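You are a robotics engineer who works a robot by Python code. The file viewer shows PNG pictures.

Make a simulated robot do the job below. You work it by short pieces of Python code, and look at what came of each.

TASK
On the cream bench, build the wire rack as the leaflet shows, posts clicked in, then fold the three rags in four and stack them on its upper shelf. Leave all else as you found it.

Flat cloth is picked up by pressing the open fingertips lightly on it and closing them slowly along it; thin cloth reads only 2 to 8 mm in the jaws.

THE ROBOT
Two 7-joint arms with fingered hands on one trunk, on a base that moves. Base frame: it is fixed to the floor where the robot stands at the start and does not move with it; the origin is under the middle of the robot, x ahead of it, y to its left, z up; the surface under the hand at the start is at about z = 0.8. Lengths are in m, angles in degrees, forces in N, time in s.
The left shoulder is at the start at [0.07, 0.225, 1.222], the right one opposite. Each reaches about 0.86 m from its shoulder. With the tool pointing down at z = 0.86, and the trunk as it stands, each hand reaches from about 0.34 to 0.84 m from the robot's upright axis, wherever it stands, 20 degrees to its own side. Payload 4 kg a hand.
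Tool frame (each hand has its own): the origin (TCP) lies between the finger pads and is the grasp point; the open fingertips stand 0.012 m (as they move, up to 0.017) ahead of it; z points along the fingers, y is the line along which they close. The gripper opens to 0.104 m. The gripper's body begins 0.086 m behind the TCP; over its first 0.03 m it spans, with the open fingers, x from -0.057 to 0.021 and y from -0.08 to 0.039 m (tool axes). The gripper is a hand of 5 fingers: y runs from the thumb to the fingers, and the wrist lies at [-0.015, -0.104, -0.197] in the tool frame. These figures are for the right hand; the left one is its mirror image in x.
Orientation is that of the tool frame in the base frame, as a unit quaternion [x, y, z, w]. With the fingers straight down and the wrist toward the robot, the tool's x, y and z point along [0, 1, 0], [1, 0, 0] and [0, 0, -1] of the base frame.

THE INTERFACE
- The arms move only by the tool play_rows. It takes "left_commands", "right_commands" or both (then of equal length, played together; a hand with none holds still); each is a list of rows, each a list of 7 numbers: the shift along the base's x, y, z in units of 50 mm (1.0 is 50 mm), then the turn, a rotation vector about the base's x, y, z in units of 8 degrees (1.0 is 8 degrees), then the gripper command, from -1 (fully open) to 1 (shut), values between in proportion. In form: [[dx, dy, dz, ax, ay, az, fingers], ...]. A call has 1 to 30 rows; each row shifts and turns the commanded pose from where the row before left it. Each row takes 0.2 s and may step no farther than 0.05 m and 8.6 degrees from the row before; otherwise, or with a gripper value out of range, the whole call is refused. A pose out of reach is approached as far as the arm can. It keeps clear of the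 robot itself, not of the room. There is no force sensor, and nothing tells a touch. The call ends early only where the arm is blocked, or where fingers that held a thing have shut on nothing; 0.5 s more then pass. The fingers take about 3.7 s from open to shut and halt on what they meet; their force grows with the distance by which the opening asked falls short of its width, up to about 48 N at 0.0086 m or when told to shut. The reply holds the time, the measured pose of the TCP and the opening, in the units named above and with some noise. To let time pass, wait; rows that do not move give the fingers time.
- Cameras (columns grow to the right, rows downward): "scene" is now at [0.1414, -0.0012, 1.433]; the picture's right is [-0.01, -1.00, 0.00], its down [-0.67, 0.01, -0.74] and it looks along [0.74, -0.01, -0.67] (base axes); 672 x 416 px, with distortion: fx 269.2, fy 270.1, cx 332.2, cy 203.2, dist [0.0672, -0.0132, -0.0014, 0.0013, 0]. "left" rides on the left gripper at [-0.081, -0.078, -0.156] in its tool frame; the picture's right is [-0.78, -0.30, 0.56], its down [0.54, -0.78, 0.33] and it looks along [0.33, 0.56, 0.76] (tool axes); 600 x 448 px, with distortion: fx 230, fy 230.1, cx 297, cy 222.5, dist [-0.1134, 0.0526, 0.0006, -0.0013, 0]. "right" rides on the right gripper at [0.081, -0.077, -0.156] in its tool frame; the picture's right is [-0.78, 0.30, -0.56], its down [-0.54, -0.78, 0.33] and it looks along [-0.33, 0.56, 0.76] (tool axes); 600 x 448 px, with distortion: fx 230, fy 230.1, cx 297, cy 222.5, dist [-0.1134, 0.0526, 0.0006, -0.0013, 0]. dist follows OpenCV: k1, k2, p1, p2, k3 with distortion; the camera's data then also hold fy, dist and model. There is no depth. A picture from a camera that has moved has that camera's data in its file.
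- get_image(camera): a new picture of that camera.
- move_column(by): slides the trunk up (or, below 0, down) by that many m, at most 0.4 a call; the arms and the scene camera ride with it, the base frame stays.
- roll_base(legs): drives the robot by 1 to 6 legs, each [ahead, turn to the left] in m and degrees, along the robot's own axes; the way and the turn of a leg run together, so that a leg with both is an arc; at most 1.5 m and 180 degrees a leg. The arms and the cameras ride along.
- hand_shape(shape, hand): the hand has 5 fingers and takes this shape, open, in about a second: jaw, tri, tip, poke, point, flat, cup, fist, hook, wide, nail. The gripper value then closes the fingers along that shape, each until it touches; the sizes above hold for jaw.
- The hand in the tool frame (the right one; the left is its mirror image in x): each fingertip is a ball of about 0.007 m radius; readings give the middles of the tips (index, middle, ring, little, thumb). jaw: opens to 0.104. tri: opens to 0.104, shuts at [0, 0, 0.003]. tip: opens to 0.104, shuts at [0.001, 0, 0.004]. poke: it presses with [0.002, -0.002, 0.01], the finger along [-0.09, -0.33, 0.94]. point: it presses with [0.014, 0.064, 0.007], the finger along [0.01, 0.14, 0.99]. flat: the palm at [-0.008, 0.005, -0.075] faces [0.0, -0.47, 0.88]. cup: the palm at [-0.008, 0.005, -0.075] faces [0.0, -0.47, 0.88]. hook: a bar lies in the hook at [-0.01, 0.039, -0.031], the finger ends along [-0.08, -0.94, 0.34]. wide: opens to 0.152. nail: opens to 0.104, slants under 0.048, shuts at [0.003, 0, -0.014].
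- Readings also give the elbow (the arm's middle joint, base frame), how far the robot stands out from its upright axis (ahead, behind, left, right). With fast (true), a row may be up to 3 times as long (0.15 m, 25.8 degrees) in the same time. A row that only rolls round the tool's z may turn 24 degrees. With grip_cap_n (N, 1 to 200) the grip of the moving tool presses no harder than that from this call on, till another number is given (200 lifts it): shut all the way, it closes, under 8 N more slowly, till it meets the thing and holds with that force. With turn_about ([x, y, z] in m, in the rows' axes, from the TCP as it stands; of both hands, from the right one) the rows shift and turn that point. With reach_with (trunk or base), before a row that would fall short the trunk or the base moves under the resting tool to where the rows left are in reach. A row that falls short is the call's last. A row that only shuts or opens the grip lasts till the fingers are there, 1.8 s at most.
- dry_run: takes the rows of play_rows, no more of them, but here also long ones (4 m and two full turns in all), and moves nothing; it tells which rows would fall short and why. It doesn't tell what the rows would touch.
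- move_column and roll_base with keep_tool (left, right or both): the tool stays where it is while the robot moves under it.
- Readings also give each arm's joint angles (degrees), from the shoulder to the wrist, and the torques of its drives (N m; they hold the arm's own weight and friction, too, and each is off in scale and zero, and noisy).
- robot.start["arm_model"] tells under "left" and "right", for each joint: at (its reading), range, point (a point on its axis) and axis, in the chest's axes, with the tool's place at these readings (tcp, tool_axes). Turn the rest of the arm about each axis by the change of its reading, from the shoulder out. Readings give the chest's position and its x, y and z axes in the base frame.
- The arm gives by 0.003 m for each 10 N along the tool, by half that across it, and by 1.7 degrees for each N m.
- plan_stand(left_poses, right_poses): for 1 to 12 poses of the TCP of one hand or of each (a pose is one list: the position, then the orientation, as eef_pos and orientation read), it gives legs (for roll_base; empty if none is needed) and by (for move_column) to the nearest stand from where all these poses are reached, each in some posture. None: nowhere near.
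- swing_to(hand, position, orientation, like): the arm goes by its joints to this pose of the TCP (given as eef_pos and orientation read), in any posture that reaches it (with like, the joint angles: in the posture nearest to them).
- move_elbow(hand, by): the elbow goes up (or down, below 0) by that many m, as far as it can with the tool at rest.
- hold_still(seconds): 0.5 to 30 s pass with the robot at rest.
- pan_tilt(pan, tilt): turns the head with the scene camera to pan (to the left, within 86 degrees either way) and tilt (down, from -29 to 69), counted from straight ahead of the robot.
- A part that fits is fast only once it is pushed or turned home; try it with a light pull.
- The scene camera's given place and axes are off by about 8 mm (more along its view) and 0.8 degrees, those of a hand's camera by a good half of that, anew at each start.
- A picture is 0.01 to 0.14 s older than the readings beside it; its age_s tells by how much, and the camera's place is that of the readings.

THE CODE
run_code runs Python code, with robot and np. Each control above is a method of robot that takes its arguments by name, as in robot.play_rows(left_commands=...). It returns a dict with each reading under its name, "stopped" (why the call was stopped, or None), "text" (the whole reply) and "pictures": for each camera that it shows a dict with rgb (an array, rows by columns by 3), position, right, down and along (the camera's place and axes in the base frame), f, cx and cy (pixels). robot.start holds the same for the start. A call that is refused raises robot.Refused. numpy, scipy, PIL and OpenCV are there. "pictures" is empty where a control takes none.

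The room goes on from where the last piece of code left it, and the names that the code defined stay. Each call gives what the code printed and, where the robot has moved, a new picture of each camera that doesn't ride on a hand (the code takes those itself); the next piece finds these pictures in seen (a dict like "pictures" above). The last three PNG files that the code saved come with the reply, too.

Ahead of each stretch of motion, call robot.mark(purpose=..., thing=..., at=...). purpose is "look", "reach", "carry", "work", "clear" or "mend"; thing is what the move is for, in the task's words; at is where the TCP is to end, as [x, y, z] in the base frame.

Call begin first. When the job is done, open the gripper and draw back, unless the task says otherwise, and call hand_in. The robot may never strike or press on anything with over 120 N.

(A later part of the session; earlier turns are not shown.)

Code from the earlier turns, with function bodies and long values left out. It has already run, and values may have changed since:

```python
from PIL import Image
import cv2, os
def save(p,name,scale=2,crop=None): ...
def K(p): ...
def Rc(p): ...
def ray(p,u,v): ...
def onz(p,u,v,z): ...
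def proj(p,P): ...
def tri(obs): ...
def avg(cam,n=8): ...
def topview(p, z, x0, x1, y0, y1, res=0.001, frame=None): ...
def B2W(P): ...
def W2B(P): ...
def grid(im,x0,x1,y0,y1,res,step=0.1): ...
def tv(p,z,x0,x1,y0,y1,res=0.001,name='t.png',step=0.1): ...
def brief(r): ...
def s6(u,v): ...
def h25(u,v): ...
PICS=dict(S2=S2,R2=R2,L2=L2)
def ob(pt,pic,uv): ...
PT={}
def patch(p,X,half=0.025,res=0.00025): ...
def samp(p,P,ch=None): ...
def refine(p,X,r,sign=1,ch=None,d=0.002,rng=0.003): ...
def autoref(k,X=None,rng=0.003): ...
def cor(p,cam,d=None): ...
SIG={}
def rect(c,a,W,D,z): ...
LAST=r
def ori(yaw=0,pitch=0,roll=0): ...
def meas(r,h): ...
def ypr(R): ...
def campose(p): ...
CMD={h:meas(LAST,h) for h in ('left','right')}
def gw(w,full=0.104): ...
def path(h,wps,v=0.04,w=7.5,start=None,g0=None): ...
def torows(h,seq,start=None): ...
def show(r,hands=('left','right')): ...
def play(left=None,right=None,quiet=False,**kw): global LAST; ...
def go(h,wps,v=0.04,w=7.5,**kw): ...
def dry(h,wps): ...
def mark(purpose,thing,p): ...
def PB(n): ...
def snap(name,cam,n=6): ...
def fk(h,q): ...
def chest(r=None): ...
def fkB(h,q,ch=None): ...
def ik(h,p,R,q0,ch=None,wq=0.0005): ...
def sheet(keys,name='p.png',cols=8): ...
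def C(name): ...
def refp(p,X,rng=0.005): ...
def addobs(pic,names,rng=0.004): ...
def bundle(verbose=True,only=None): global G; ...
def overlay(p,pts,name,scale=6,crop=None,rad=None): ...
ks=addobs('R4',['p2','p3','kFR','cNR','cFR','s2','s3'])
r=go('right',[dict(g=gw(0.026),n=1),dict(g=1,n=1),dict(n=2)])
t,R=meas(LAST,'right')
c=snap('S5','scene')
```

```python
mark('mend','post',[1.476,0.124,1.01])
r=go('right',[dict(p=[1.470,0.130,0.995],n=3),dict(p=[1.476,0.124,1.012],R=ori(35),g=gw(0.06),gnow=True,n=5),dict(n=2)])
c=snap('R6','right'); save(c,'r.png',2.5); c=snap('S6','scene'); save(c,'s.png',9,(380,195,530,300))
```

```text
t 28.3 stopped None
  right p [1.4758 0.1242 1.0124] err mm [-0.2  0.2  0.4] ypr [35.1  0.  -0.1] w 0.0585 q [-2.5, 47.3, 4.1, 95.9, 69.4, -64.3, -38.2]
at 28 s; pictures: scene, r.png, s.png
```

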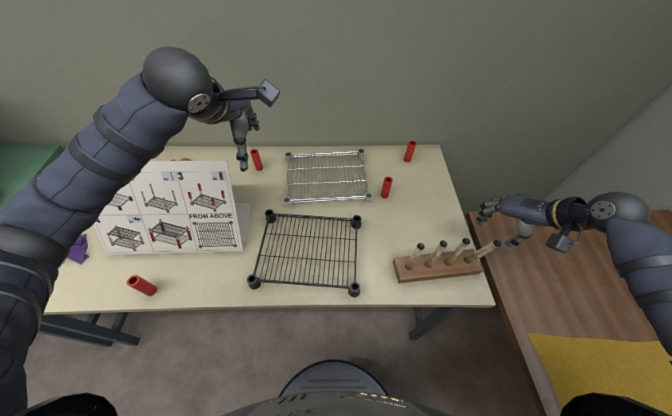

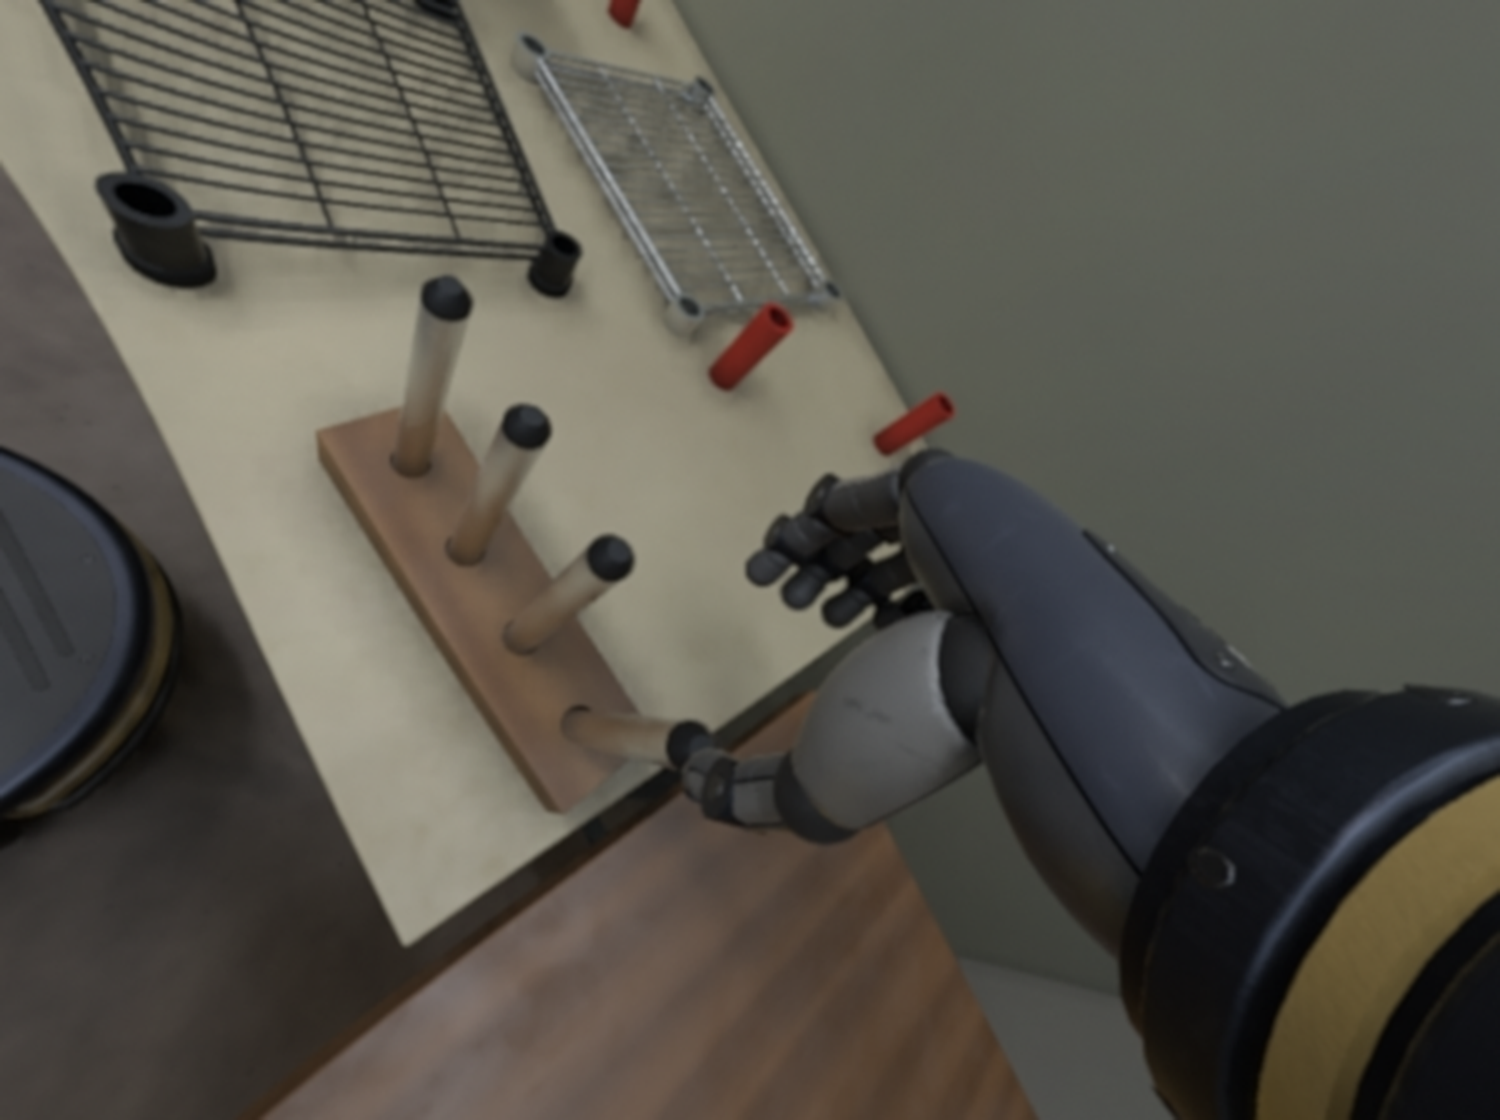

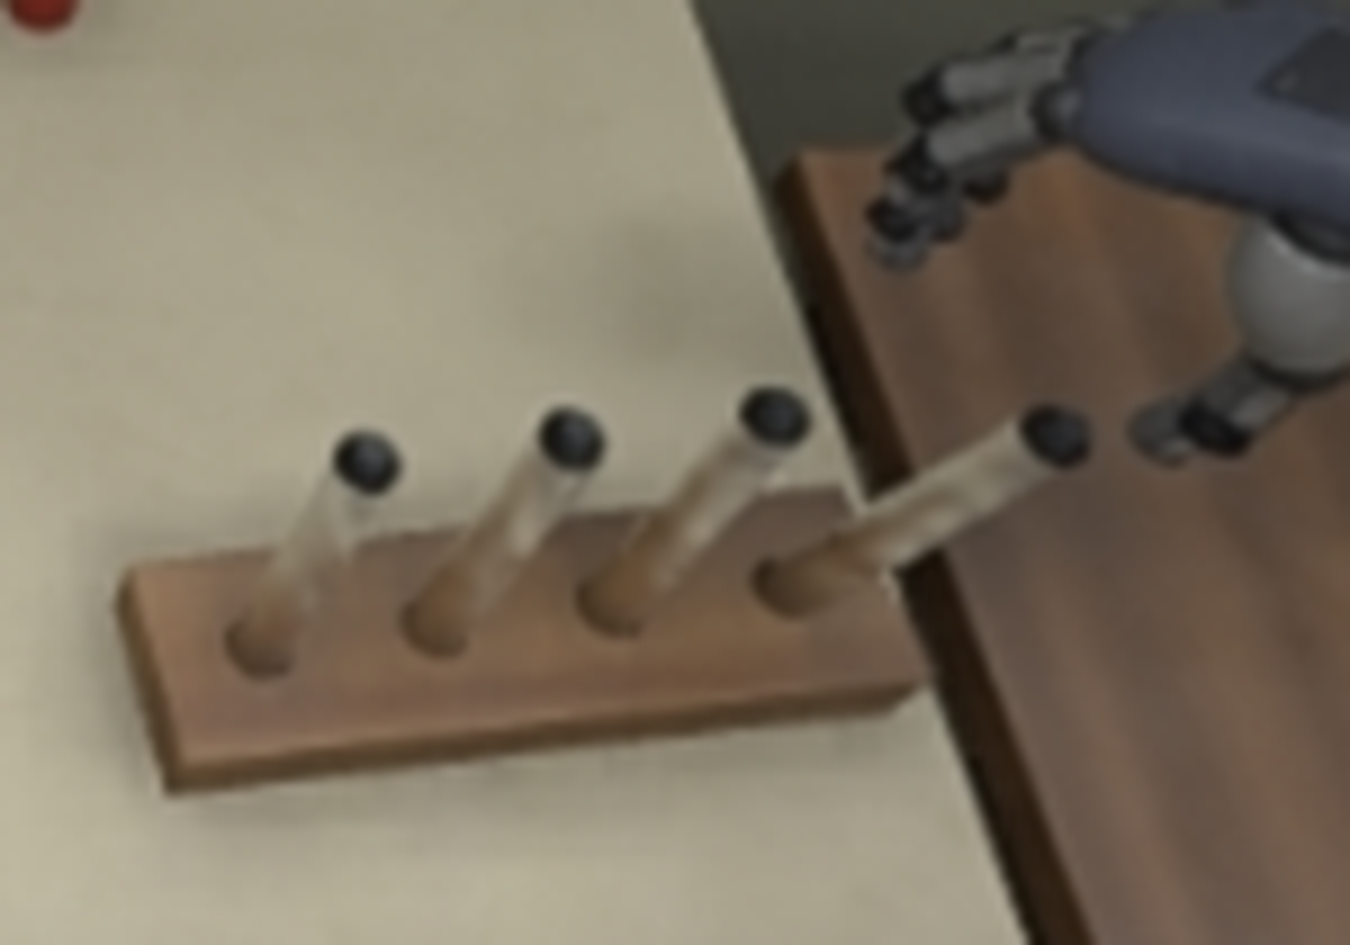

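```python
def cr(u,v,x0,y0,s): return (x0+(u+.5)/s-.5,y0+(v+.5)/s-.5)
for n,a,b in (('q1',(372,458),(447,289)),('q2',(577,434),(529,419)),('q3',(781,413),(614,552)),('q4',(1064,432),(695,742))):
    X,res=tri([(C('S6'),*cr(*a,380,195,9)),(C('R6'),*h25(*b))]); PT[n]=X; print(n,W2B(X),res, W2B(onz(C('R6'),*h25(*b),0.9807)))
    ob(n,'S6',cr(*a,380,195,9)); ob(n,'R6',h25(*b)); SIG[(n,'S6')]=0.6; SIG[(n,'R6')]=0.5
ks=addobs('R6',['kNR','kFR','cNR','cNL','s2','s3'])+addobs('R6',['q2','q3'],0.001)
SIG[('kFR','S2')]=1
EXTRA=[lambda d,g,P:[(P[n][2]-g[11])/0.0005 for n in ('q1','q2','q3')]+[(P['q4'][2]-g[11]+0.001)/0.001]]
bundle(only=['R4','R6','S6']); sheet(ks+[('q1','R6'),('q4','R6')])
```

```text
q1 [1.301  0.1023 0.9808] [array([-0., -0.]), array([-0.,  0.])] [1.3009 0.1024 0.9807]
q2 [1.3605 0.1095 0.9808] [array([0. , 0.1]), array([ 0.2, -0.1])] [1.3605 0.1093 0.9807]
q3 [1.4194 0.116  0.9811] [array([0. , 0.1]), array([ 0.2, -0.1])] [1.4194 0.1161 0.9807]
q4 [1.4939 0.1085 0.9838] [array([0. , 0.1]), array([ 0.3, -0.2])] [1.4945 0.1097 0.9807]
scene mm [-1.6 -2.2 -1.8] deg [-0.01 -0.1  -0.04] sd [2.7 2.4 2.9] [0.14 0.17 0.16]
left mm [ 0.5 -0.1  1.5] deg [ 0.04  0.83 -0.01] sd [2.1 1.9 2.4] [0.15 0.17 0.15]
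right mm [-1.5 -0.8 -2. ] deg [-0.17 -0.44  0.02] sd [1.7 1.5 2.2] [0.11 0.12 0.14]
G [ 0.9942  0.1699 -0.0885  0.3     0.2305  0.844   1.0492  0.4874  0.0546
  0.8261  0.8912  0.9805] 
sd [0.0017 0.0017 0.0029 0.0011 0.0008 0.0029 0.0019 0.002  0.0029 0.0031
 0.0029 0.0027]
cFL [0.8931 0.5943 0.8261] {}
cFR [1.1927 0.6107 0.8261] {'R4': (-0.1, -0.0)}
cNL [0.9057 0.3641 0.8261] {'R6': (-0.0, 0.2)}
cNR [1.2052 0.3805 0.8261] {'R4': (-0.1, 0.2), 'R6': (0.2, -0.0)}
kFL [0.855 0.298 0.844] {}
kFR [1.1538 0.2714 0.844 ] {'R4': (0.2, -0.3), 'R6': (-0.9, 0.3)}
kNL [0.8347 0.0683 0.844 ] {}
kNR [1.1335 0.0418 0.844 ] {'R6': (0.0, -0.2)}
p1 [1.2963 0.103  0.9805] {}
p2 [1.3556 0.1119 0.9807] {'R4': (-0.0, 0.0)}
p3 [1.415  0.1206 0.9805] {'R4': (0.1, -0.0)}
p4 [1.474  0.1287 0.9805] {}
q1 [1.3    0.1017 0.9805] {'S6': (0.0, -0.1), 'R6': (-0.0, -0.0)}
q2 [1.36   0.1084 0.9805] {'S6': (0.3, 0.2), 'R6': (0.1, -0.1)}
q3 [1.419  0.1155 0.9805] {'S6': (0.2, 0.0), 'R6': (0.0, -0.1)}
q4 [1.4939 0.1096 0.9798] {'S6': (-0.5, 0.1), 'R6': (0.0, 0.1)}
s1 [0.7768 0.5425 0.8912] {}
s2 [1.2677 0.3997 0.8913] {'R4': (0.0, 0.1), 'R6': (0.0, -0.0)}
s3 [1.3826 0.5819 0.8912] {'R4': (-0.1, -0.0), 'R6': (0.2, -0.1)}
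s4 [0.5358 0.054  0.8912] {}
at 28 s; pictures: p.png
```

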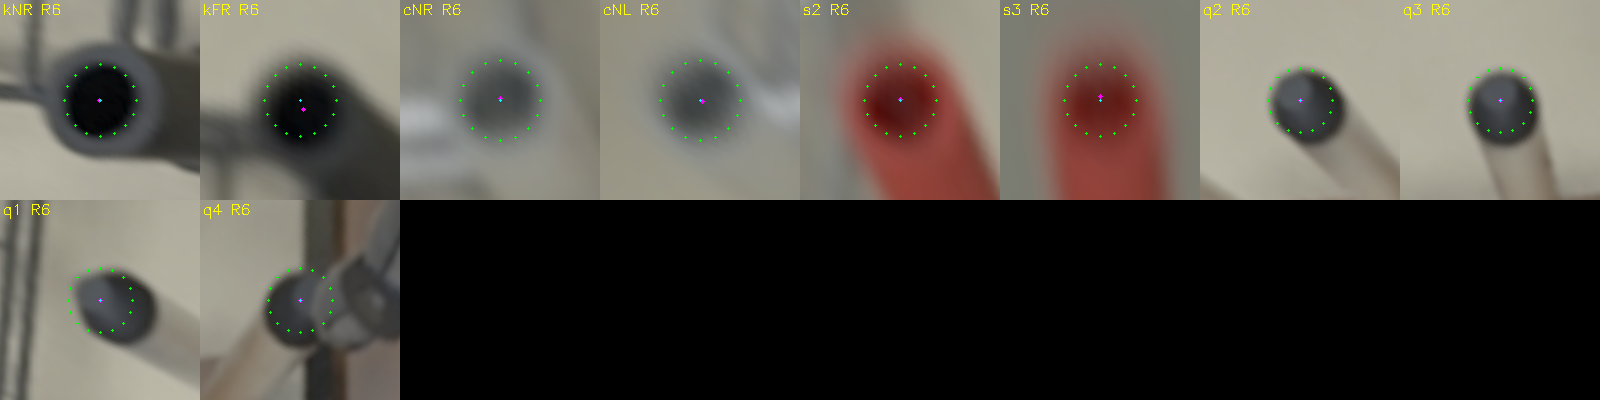

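```python
T=PB('q4'); Rg=ori(50,7); z=Rg.apply([0,0,1]); print(z)
mark('mend','post',T+0.033*z)
r=go('right',[dict(p=T-0.015*z,R=Rg,g=gw(0.05),n=3),dict(p=T+0.033*z,n=3),dict(n=1)])
print(np.array(r['right_fingertips']))
r=go('right',[dict(g=1,n=1),dict(n=3)],grip_cap_n=7)
c=snap('R7','right'); print(np.array(r['right_fingertips']), r['right_joint torques'])
t,R=meas(LAST,'right'); overlay(C('R7'),list(t+R.apply(LAST['right_fingertips']))+[T+z*s for s in (0,0.033,0.06,0.09,0.12,0.15)],'o.png',8,(220,190,370,330),0.007)
```

```text
[-0.0934  0.0783 -0.9925]
t 29.9 stopped None
  right p [1.4904 0.1121 0.9468] err mm [-0.4 -0.1 -0.2] ypr [49.9  7.   0.2] w 0.0502 q [-0.4, 43.0, 3.9, 77.5, 85.6, -65.8, -73.7]
[[ 0.0056  0.0315  0.0043]
 [-0.0109  0.0319  0.0044]
 [-0.0279  0.0332  0.0004]
 [-0.0417  0.0349 -0.0121]
 [ 0.     -0.0333  0.0022]]
t 32.5 stopped None
  right p [1.4902 0.1119 0.9474] err mm [-0.5 -0.4  0.4] ypr [49.9  7.   0.1] w 0.0103 q [-0.5, 43.1, 3.9, 77.7, 85.5, -65.7, -73.6]
[[ 0.0064  0.011   0.0037]
 [-0.0102  0.0112  0.0044]
 [-0.0282  0.0053 -0.0002]
 [-0.0435  0.0077 -0.0123]
 [-0.0001 -0.0175  0.0035]] [10.61, 10.21, 6.58, 6.1, 0.44, 0.48, 0.0]
at 33 s; pictures: scene, o.png
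```

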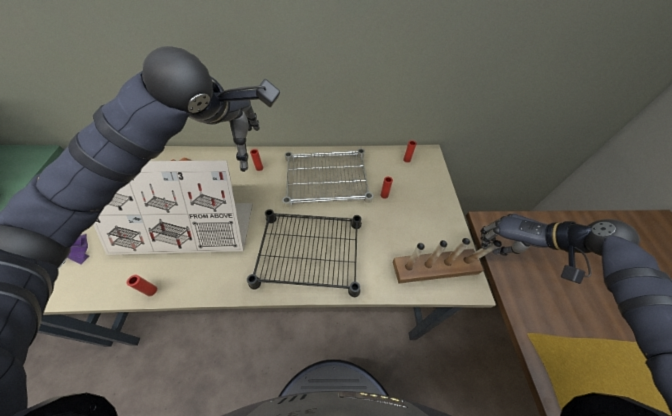

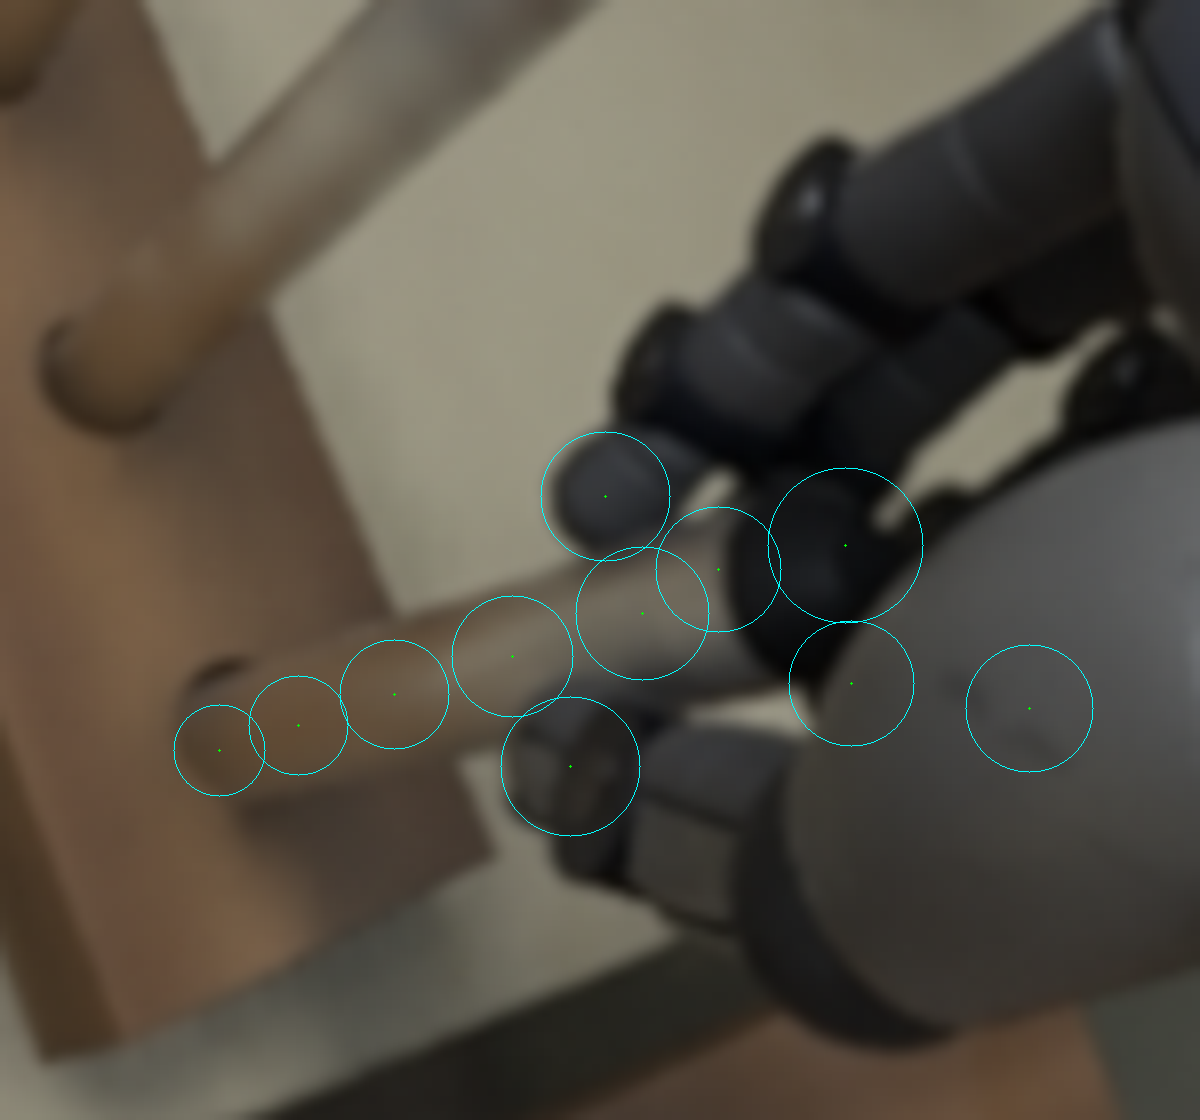

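```python
k=PB('kFR'); p0=CMD['right'][0]
mark('carry','post',[k[0],k[1],0.96])
r=go('right',[dict(p=p0-0.04*z,v=0.014),dict(p=p0-0.07*z+[-0.008,0.03,0],R=ori(44,2),n=2),dict(p=[1.42,0.22,1.02],R=ori(35)),dict(p=[k[0]+0.02,k[1],1.015],R=ori(20)),dict(p=[k[0]-0.001,k[1]+0.0025,1.005],n=2),dict(n=1)])
print(np.array(r['right_fingertips']))
c=snap('R8','right'); save(c,'r.png',7,(170,200,370,360)); c=snap('L8','left'); save(c,'l.png',7,(400,110,600,290)); c=snap('S8','scene'); save(c,'s.png',9,(310,140,430,250))
```

```text
t 36.6 stopped None
  right p [1.1521 0.2738 1.0046] err mm [-0.8 -0.1 -0.4] ypr [20.1  0.   0. ] w 0.0095 q [31.7, 11.6, -33.9, 81.4, 19.3, -65.8, 11.6]
[[ 0.006   0.0103  0.0046]
 [-0.0102  0.0112  0.0044]
 [-0.0282  0.0053 -0.0002]
 [-0.0435  0.0077 -0.0123]
 [ 0.0003 -0.0159  0.0035]]
at 37 s; pictures: scene, r.png, l.png, s.png
```

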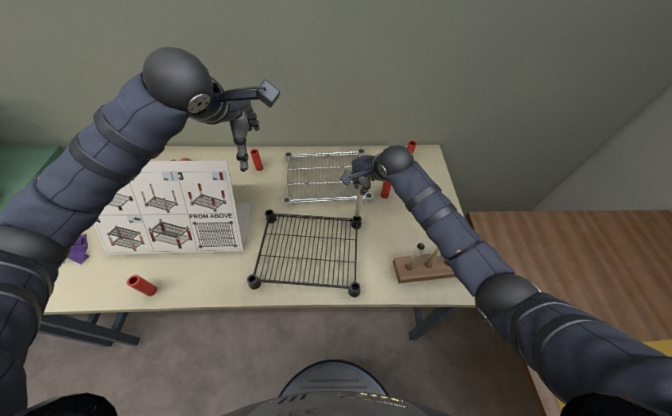

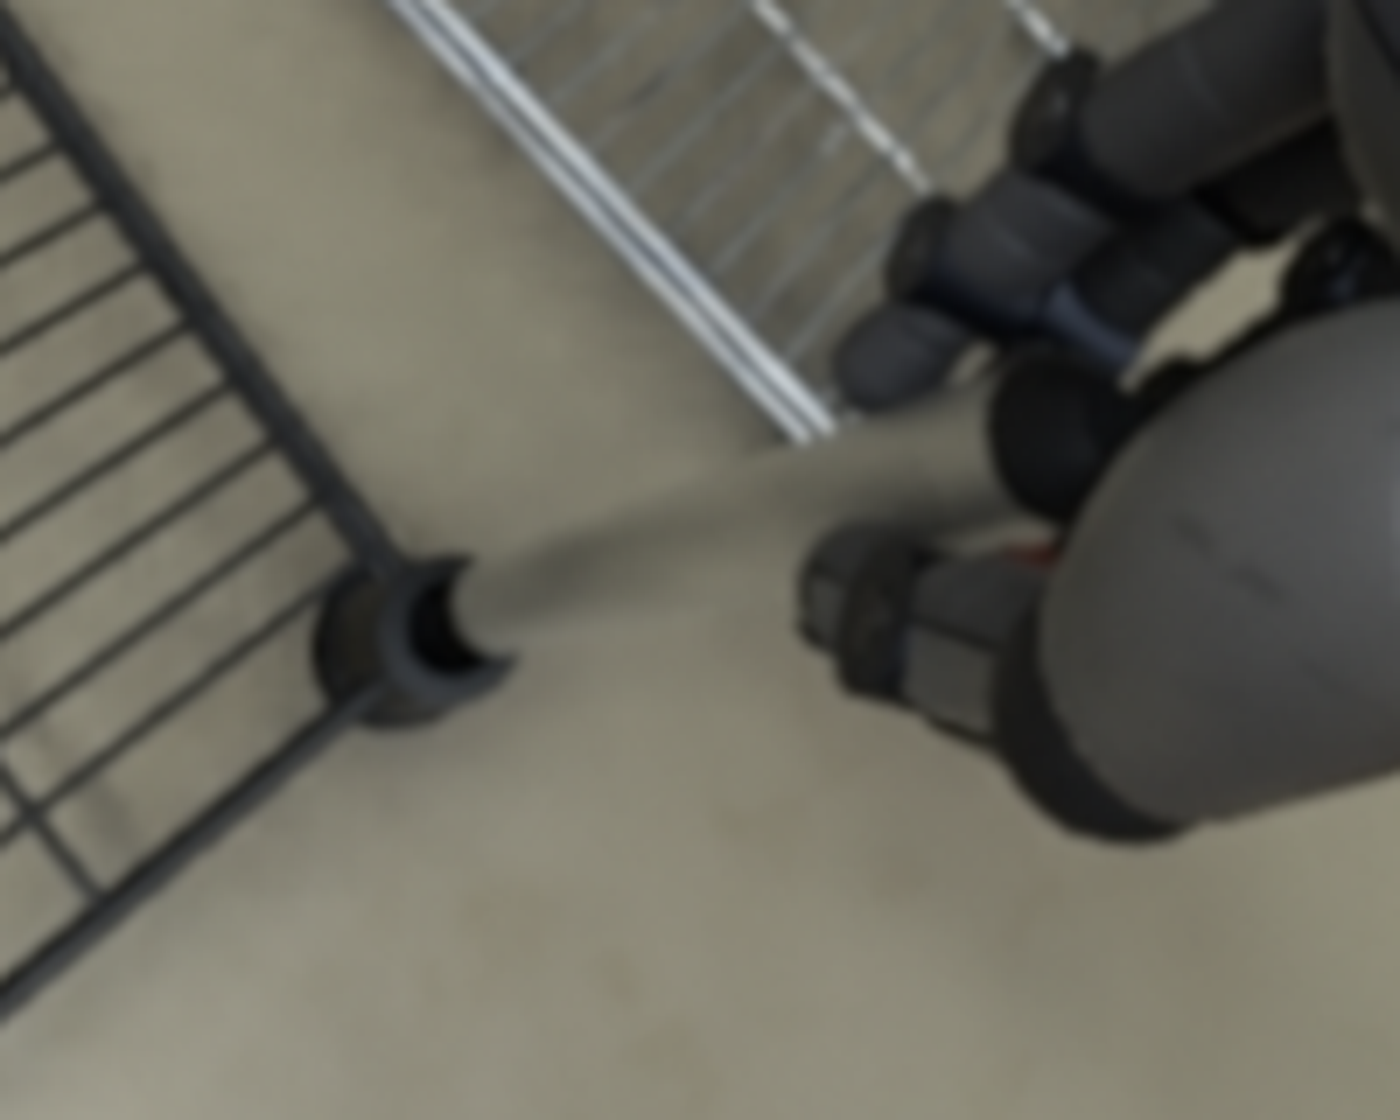

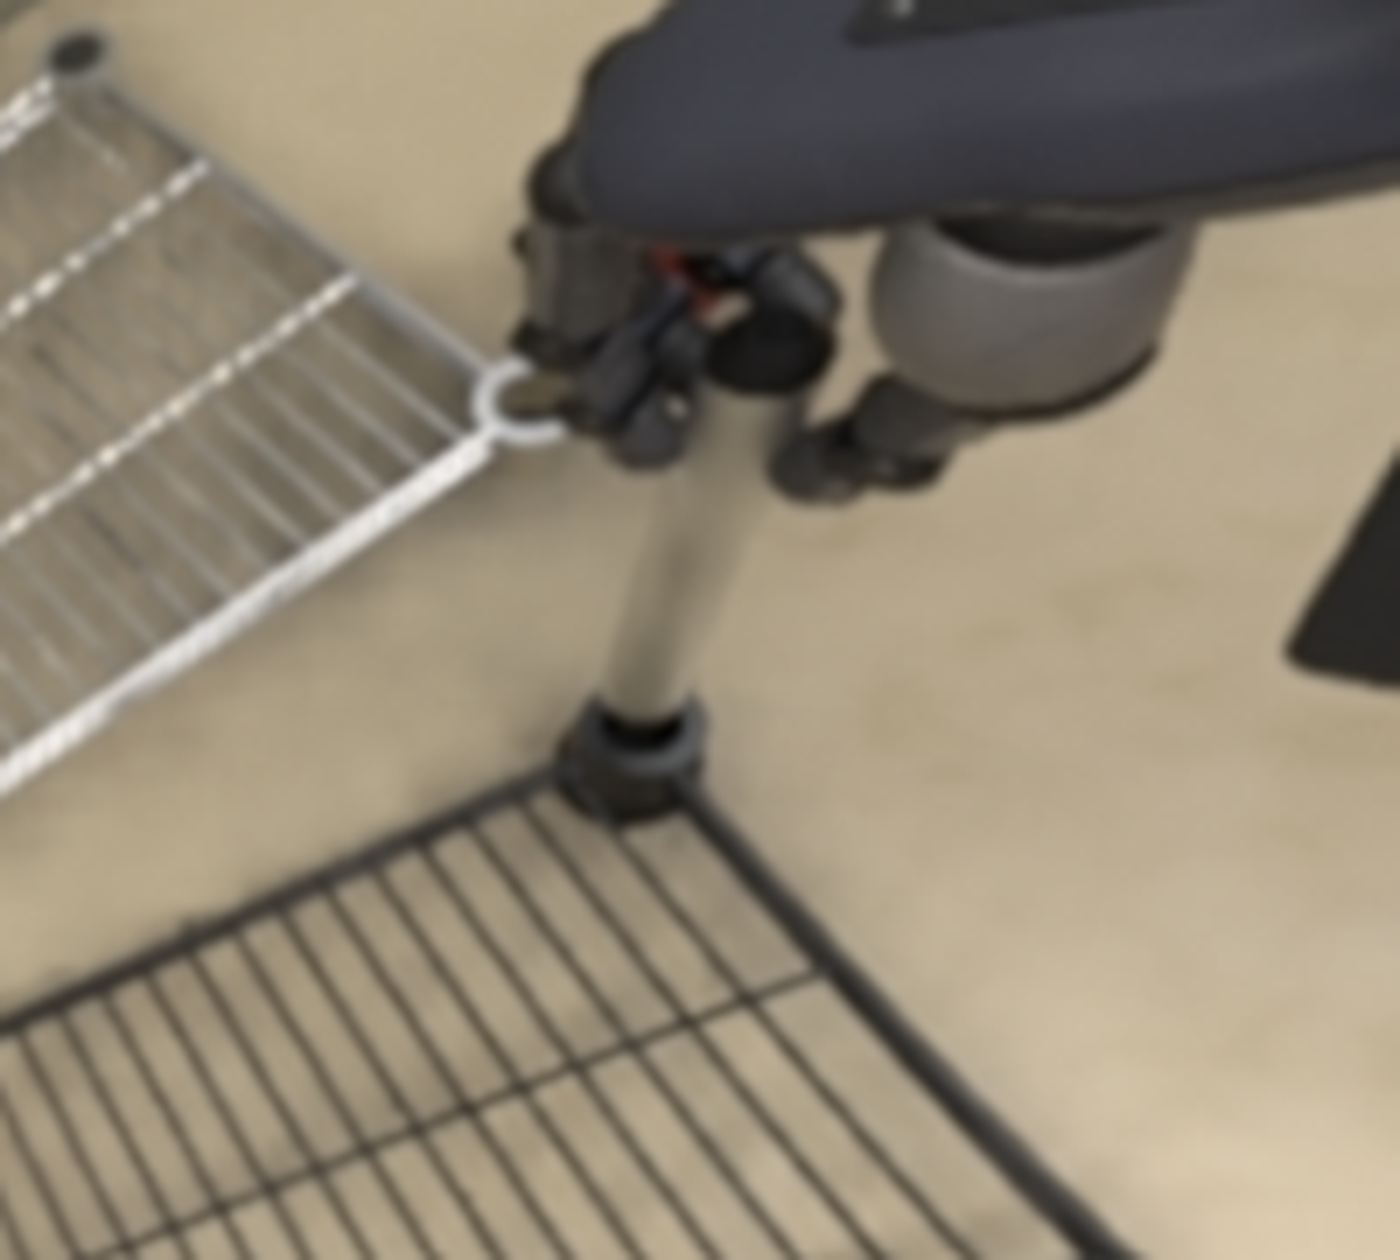

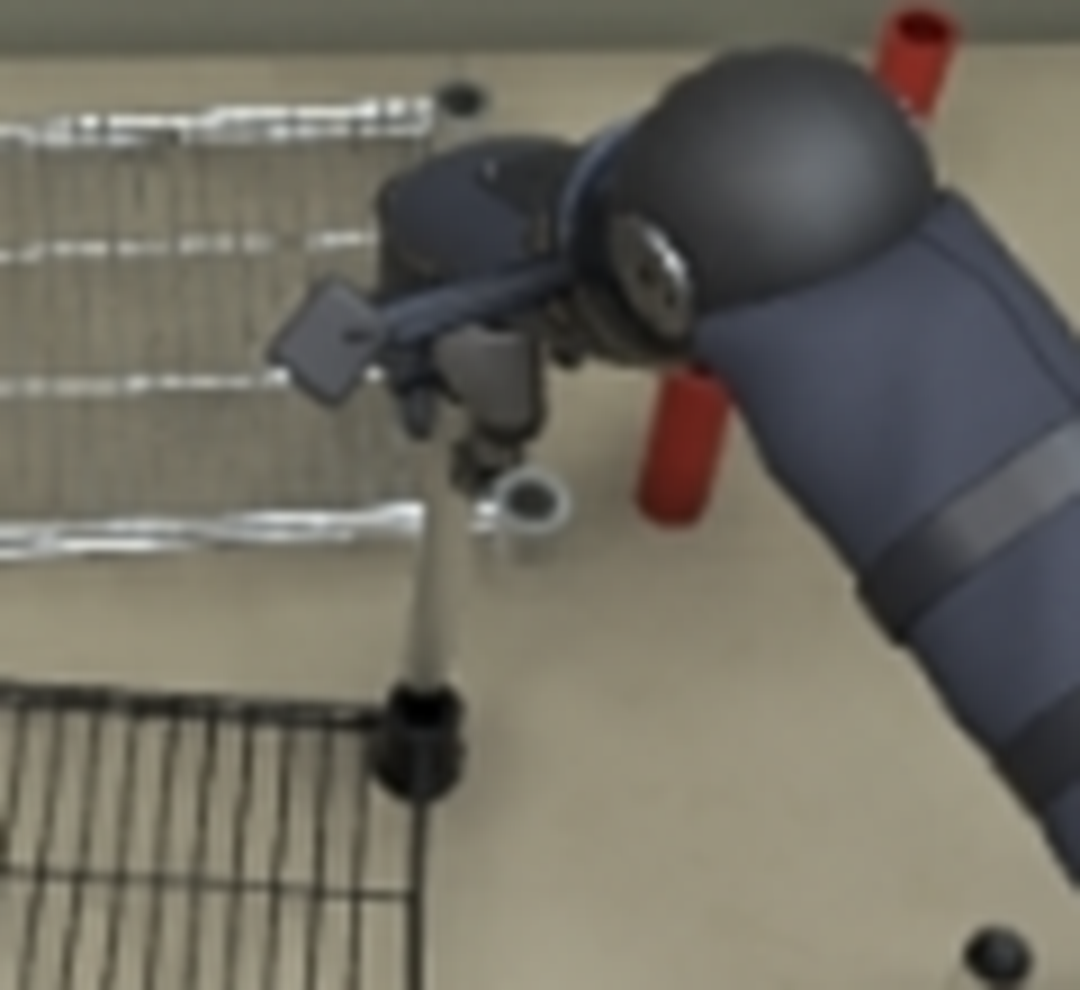

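```python
def circ(c,r,R=None):
    a=np.linspace(0,2*np.pi,33)
    d=np.stack([np.cos(a),np.sin(a),0*a],1)*r
    return np.array(c)+(d if R is None else R.apply(d))
def views(pics,center,curves,half=0.03,res=0.00012,name='v.png',gamma=0.75,step=0.005):
    tiles=[]; c=np.array(center)
    for n in pics:
        p=C(n); t=topview(p,c[2],c[0]-half,c[0]+half,c[1]-half,c[1]+half,res); N=int(2*half/res)-1
        t=np.clip(255*(t[:N,:N]/255.)**gamma,0,255).astype(np.uint8).copy(); o=W2B(p['position'])
        for pts,col in curves:
            pts=np.atleast_2d(pts); q=o+(pts-o)*((c[2]-o[2])/(pts[:,2]-o[2]))[:,None]
            for x in q: cv2.circle(t,(int(round((x[0]-c[0]+half)/res)),int(round((c[1]+half-x[1])/res))),1,col,-1)
        cv2.putText(t,n,(4,16),0,0.6,(255,255,0),1); tiles.append(t)
    Image.fromarray(np.hstack(tiles)).save(name)
k=PB('kFR'); t,R=meas(LAST,'right'); b=t+R.apply([-0.002,-0.002,0.142]); print(b,k)
views(['R8','L8','S8'],k,[(circ(k,0.0095),(0,255,0)),(circ(k,0.0145),(0,255,0)),(circ(b,0.0087),(255,0,255))])
```

```text
[1.1546 0.2726 0.8626] [1.1538 0.2714 0.844 ]
at 37 s; pictures: v.png
```

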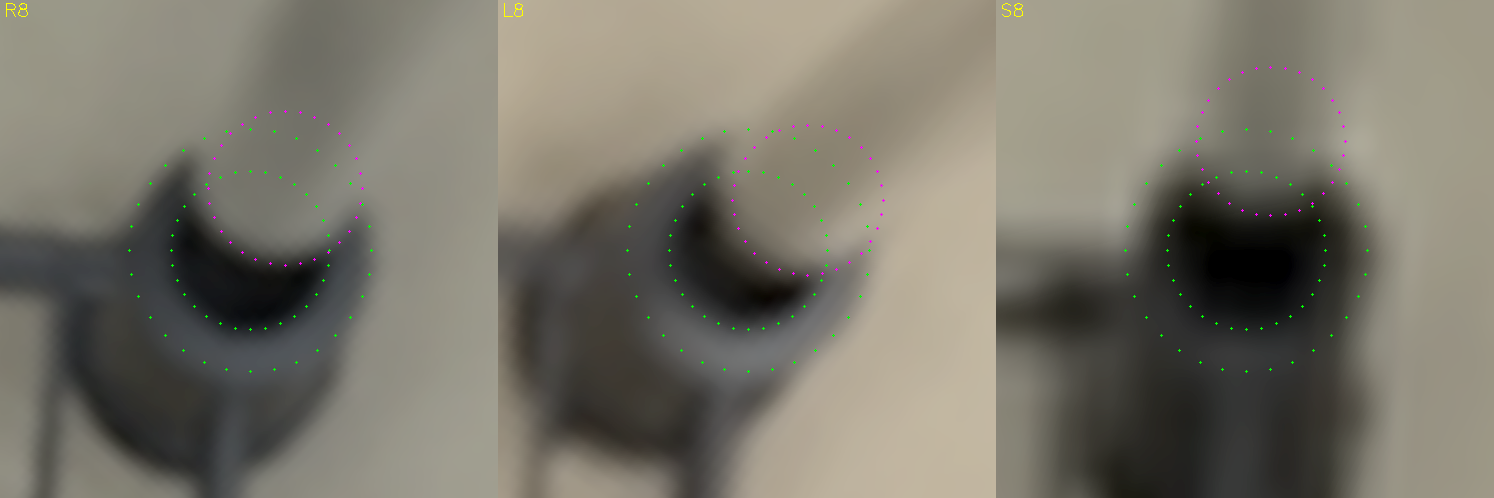

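```python
p0=CMD['right'][0]+[0.0003,-0.0015,0]
r=go('right',[dict(p=p0-[0,0,0.012],n=2),dict(p=p0-[0,0,0.032],v=0.004),dict(n=1)])
print(np.array(r['right_fingertips']),r['right_joint torques'])
def trio(n,center,curves,half=0.03,cams='RLS',res=None):
    names=[]
    for c in cams: snap(c+str(n),dict(R='right',L='left',S='scene')[c]); names.append(c+str(n))
    views(names,center,curves,half,res or half/250)
t,R=meas(LAST,'right'); b=t+R.apply([-0.002,-0.002,0.142])
trio(9,k,[(circ(k,0.0095),(0,255,0)),(circ(k,0.0145),(0,255,0))])
save(C('R9'),'r.png',6,(170,200,370,360)); save(C('L9'),'l.png',6,(400,110,600,290))
```

```text
t 38.2 stopped None
  right p [1.1527 0.2725 0.9729] err mm [-0.4  0.  -0.1] ypr [20.1 -0.1 -0. ] w 0.0095 q [31.7, 13.1, -38.2, 77.4, 20.3, -60.0, 13.9]
[[ 0.006   0.0103  0.0046]
 [-0.0102  0.0112  0.0044]
 [-0.0282  0.0053 -0.0002]
 [-0.0435  0.0077 -0.0123]
 [ 0.0003 -0.0159  0.0035]] [20.9, 0.35, 5.15, 9.29, -0.21, 1.43, 0.0]
at 38 s; pictures: scene, v.png, r.png, l.png
```

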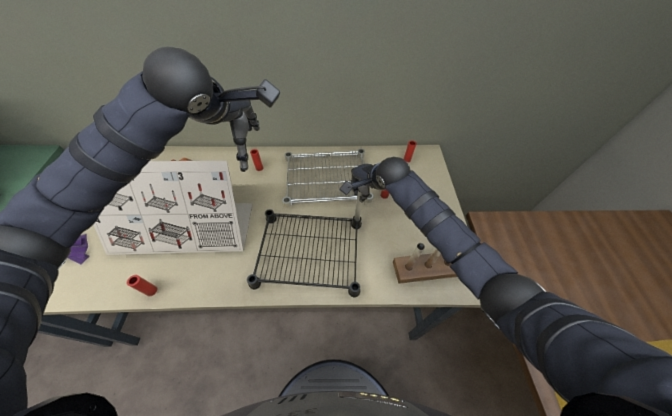

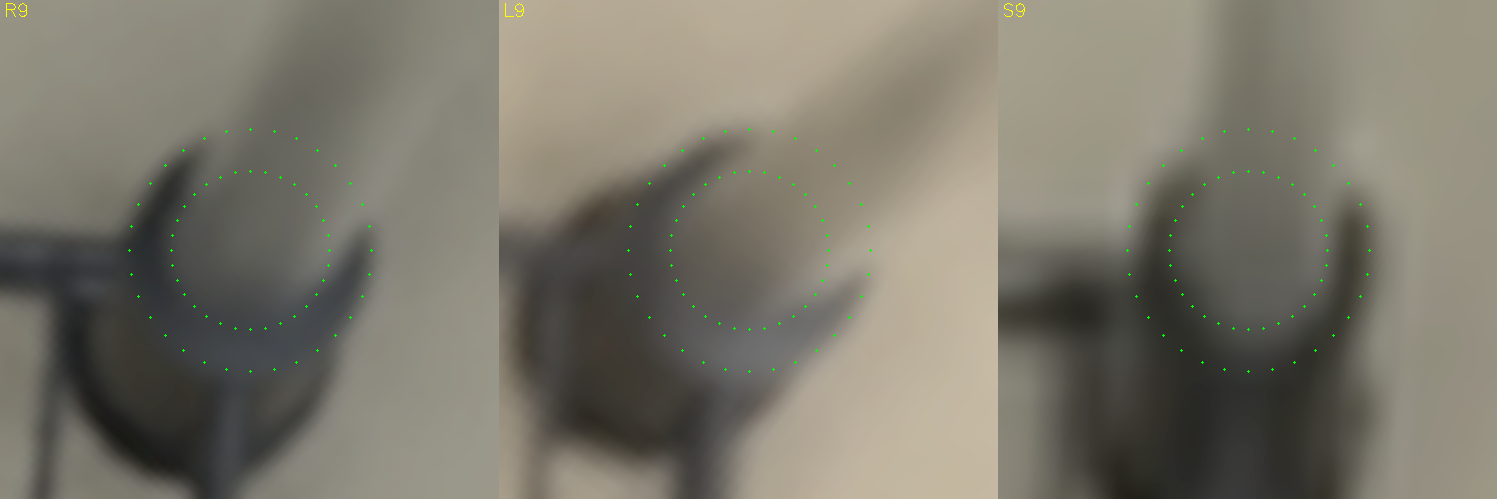

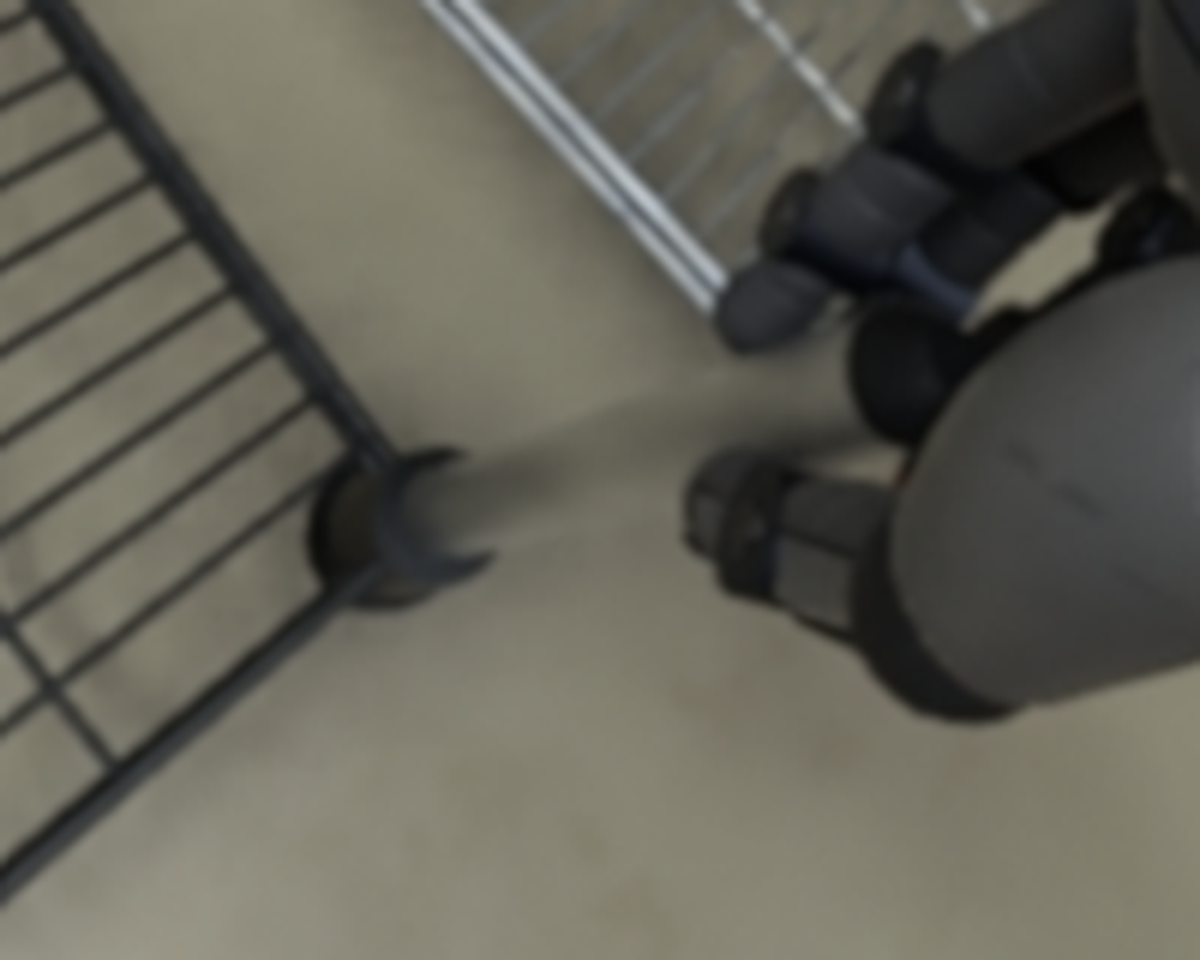

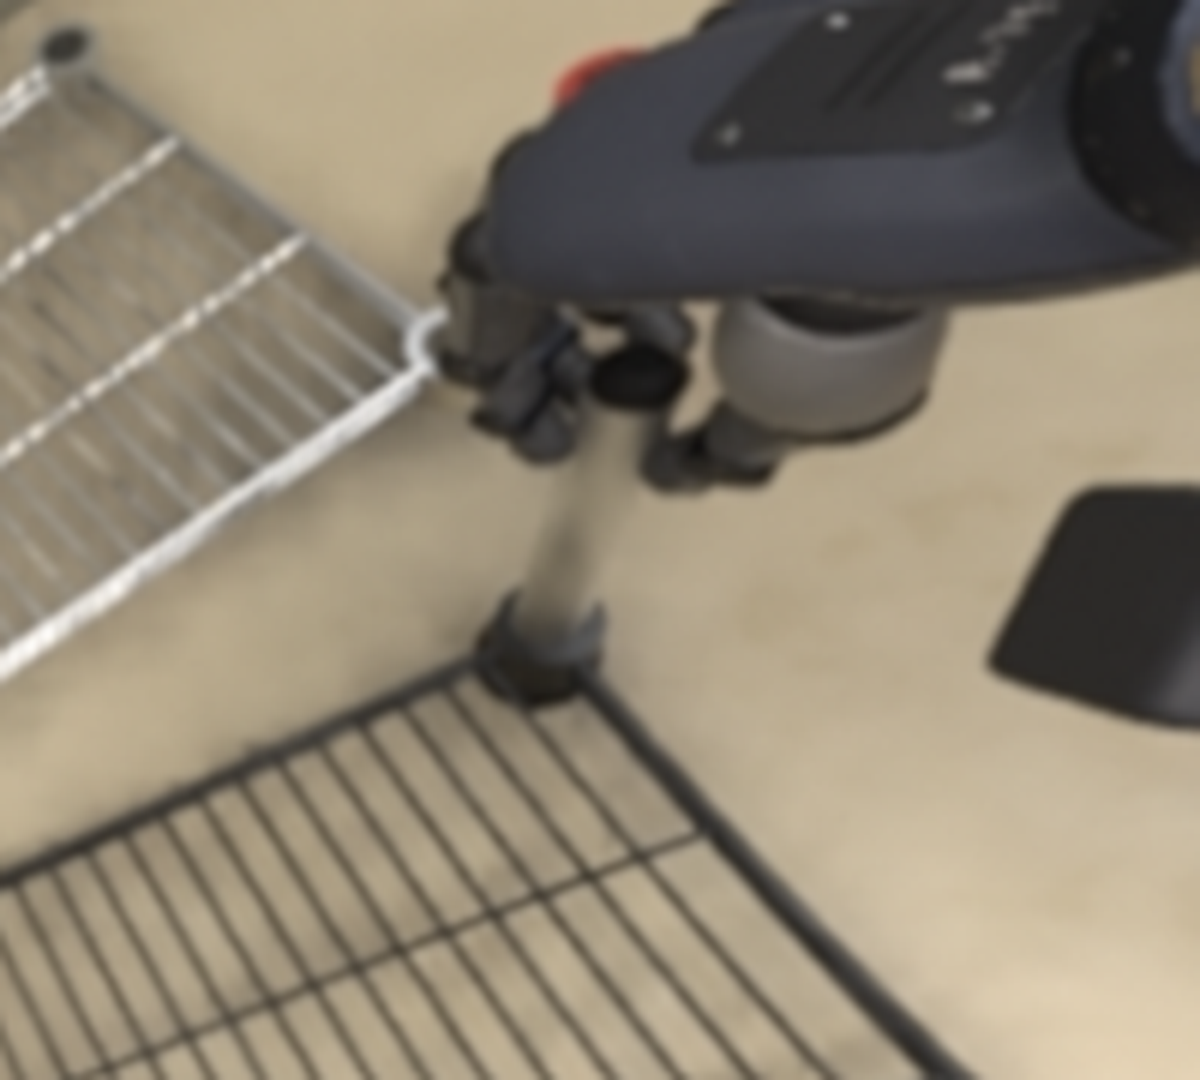

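```python
def jac(h,q):
    p0,R0,_=fkB(h,q); J=np.zeros((6,7))
    for i in range(7):
        d=np.array(q,float); d[i]+=0.01; p,R,_=fkB(h,d); J[:3,i]=(p-p0)/np.radians(0.01); J[3:,i]=(R*R0.inv()).as_rotvec()/np.radians(0.01)
    return J
def force(h,r,tau0):
    J=jac(h,r[h+'_joint angles'])[:3]; dt=np.array(r[h+'_joint torques'])-tau0; w=1/np.array([1,1,0.7,0.7,0.15,0.15,0.15])
    return -np.linalg.lstsq(J.T*w[:,None],dt*w,rcond=None)[0]
def capshift(a,b,box):
    x0,y0,x1,y1=box; A=cv2.resize(a['rgb'].mean(2).astype(np.float32),None,fx=4,fy=4,interpolation=cv2.INTER_CUBIC); B=cv2.resize(b['rgb'].mean(2).astype(np.float32),None,fx=4,fy=4,interpolation=cv2.INTER_CUBIC)
    m=40; res=cv2.matchTemplate(B[4*y0-m:4*y1+m,4*x0-m:4*x1+m],A[4*y0:4*y1,4*x0:4*x1],cv2.TM_CCOEFF_NORMED); _,mx,_,l=cv2.minMaxLoc(res); return (l[0]-m)/4,(l[1]-m)/4,round(mx,2)
tau0=np.array(LAST['right_joint torques']); mark('work','post',CMD['right'][0]-[0,0,0.022])
for dz in (0.009,0.004,0.003,0.003,0.003):
    r=go('right',[dict(p=CMD['right'][0]-[0,0,dz],v=0.004)],quiet=True); c=avg('right',3); s=capshift(PICS['R9'],c,(304,254,320,274))
    F=force('right',r,tau0); print(round(CMD['right'][0][2],4),meas(r,'right')[0],'F',F.round(1),'slip',s,np.array(r['right_fingertips'])[[0,1,4]].ravel())
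    if abs(s[0])>1.5 or r['stopped']: break
save(c,'r.png',6,(170,200,370,360))
```

```text
0.964 [1.153  0.2726 0.9635] F [ 0.2  0.6 -0.4] slip (0.25, -0.25, 1.0) [ 0.006   0.0103  0.0046 -0.0102  0.0112  0.0044  0.0003 -0.0159  0.0035]
0.96 [1.1529 0.2721 0.9602] F [ 0.5 -0.7  1.7] slip (0.25, 0.0, 1.0) [ 0.006   0.0103  0.0046 -0.0102  0.0112  0.0044  0.0003 -0.0159  0.0035]
0.957 [1.1528 0.2726 0.9571] F [ 0.5 -0.3  1.2] slip (0.25, -0.5, 1.0) [ 0.006   0.0103  0.0046 -0.0102  0.0112  0.0044  0.0003 -0.0159  0.0035]
0.954 [1.1527 0.273  0.9549] F [ 0.2 -0.1  2.4] slip (0.5, -0.5, 1.0) [ 0.006   0.0103  0.0046 -0.0102  0.0112  0.0044 -0.0006 -0.0159  0.002 ]
0.951 [1.1521 0.2724 0.9543] F [0.2 0.  6.8] slip (0.5, -0.75, 0.99) [ 0.006   0.0103  0.0046 -0.0102  0.0112  0.0044 -0.0006 -0.0159  0.002 ]
at 41 s; pictures: scene, r.png
```

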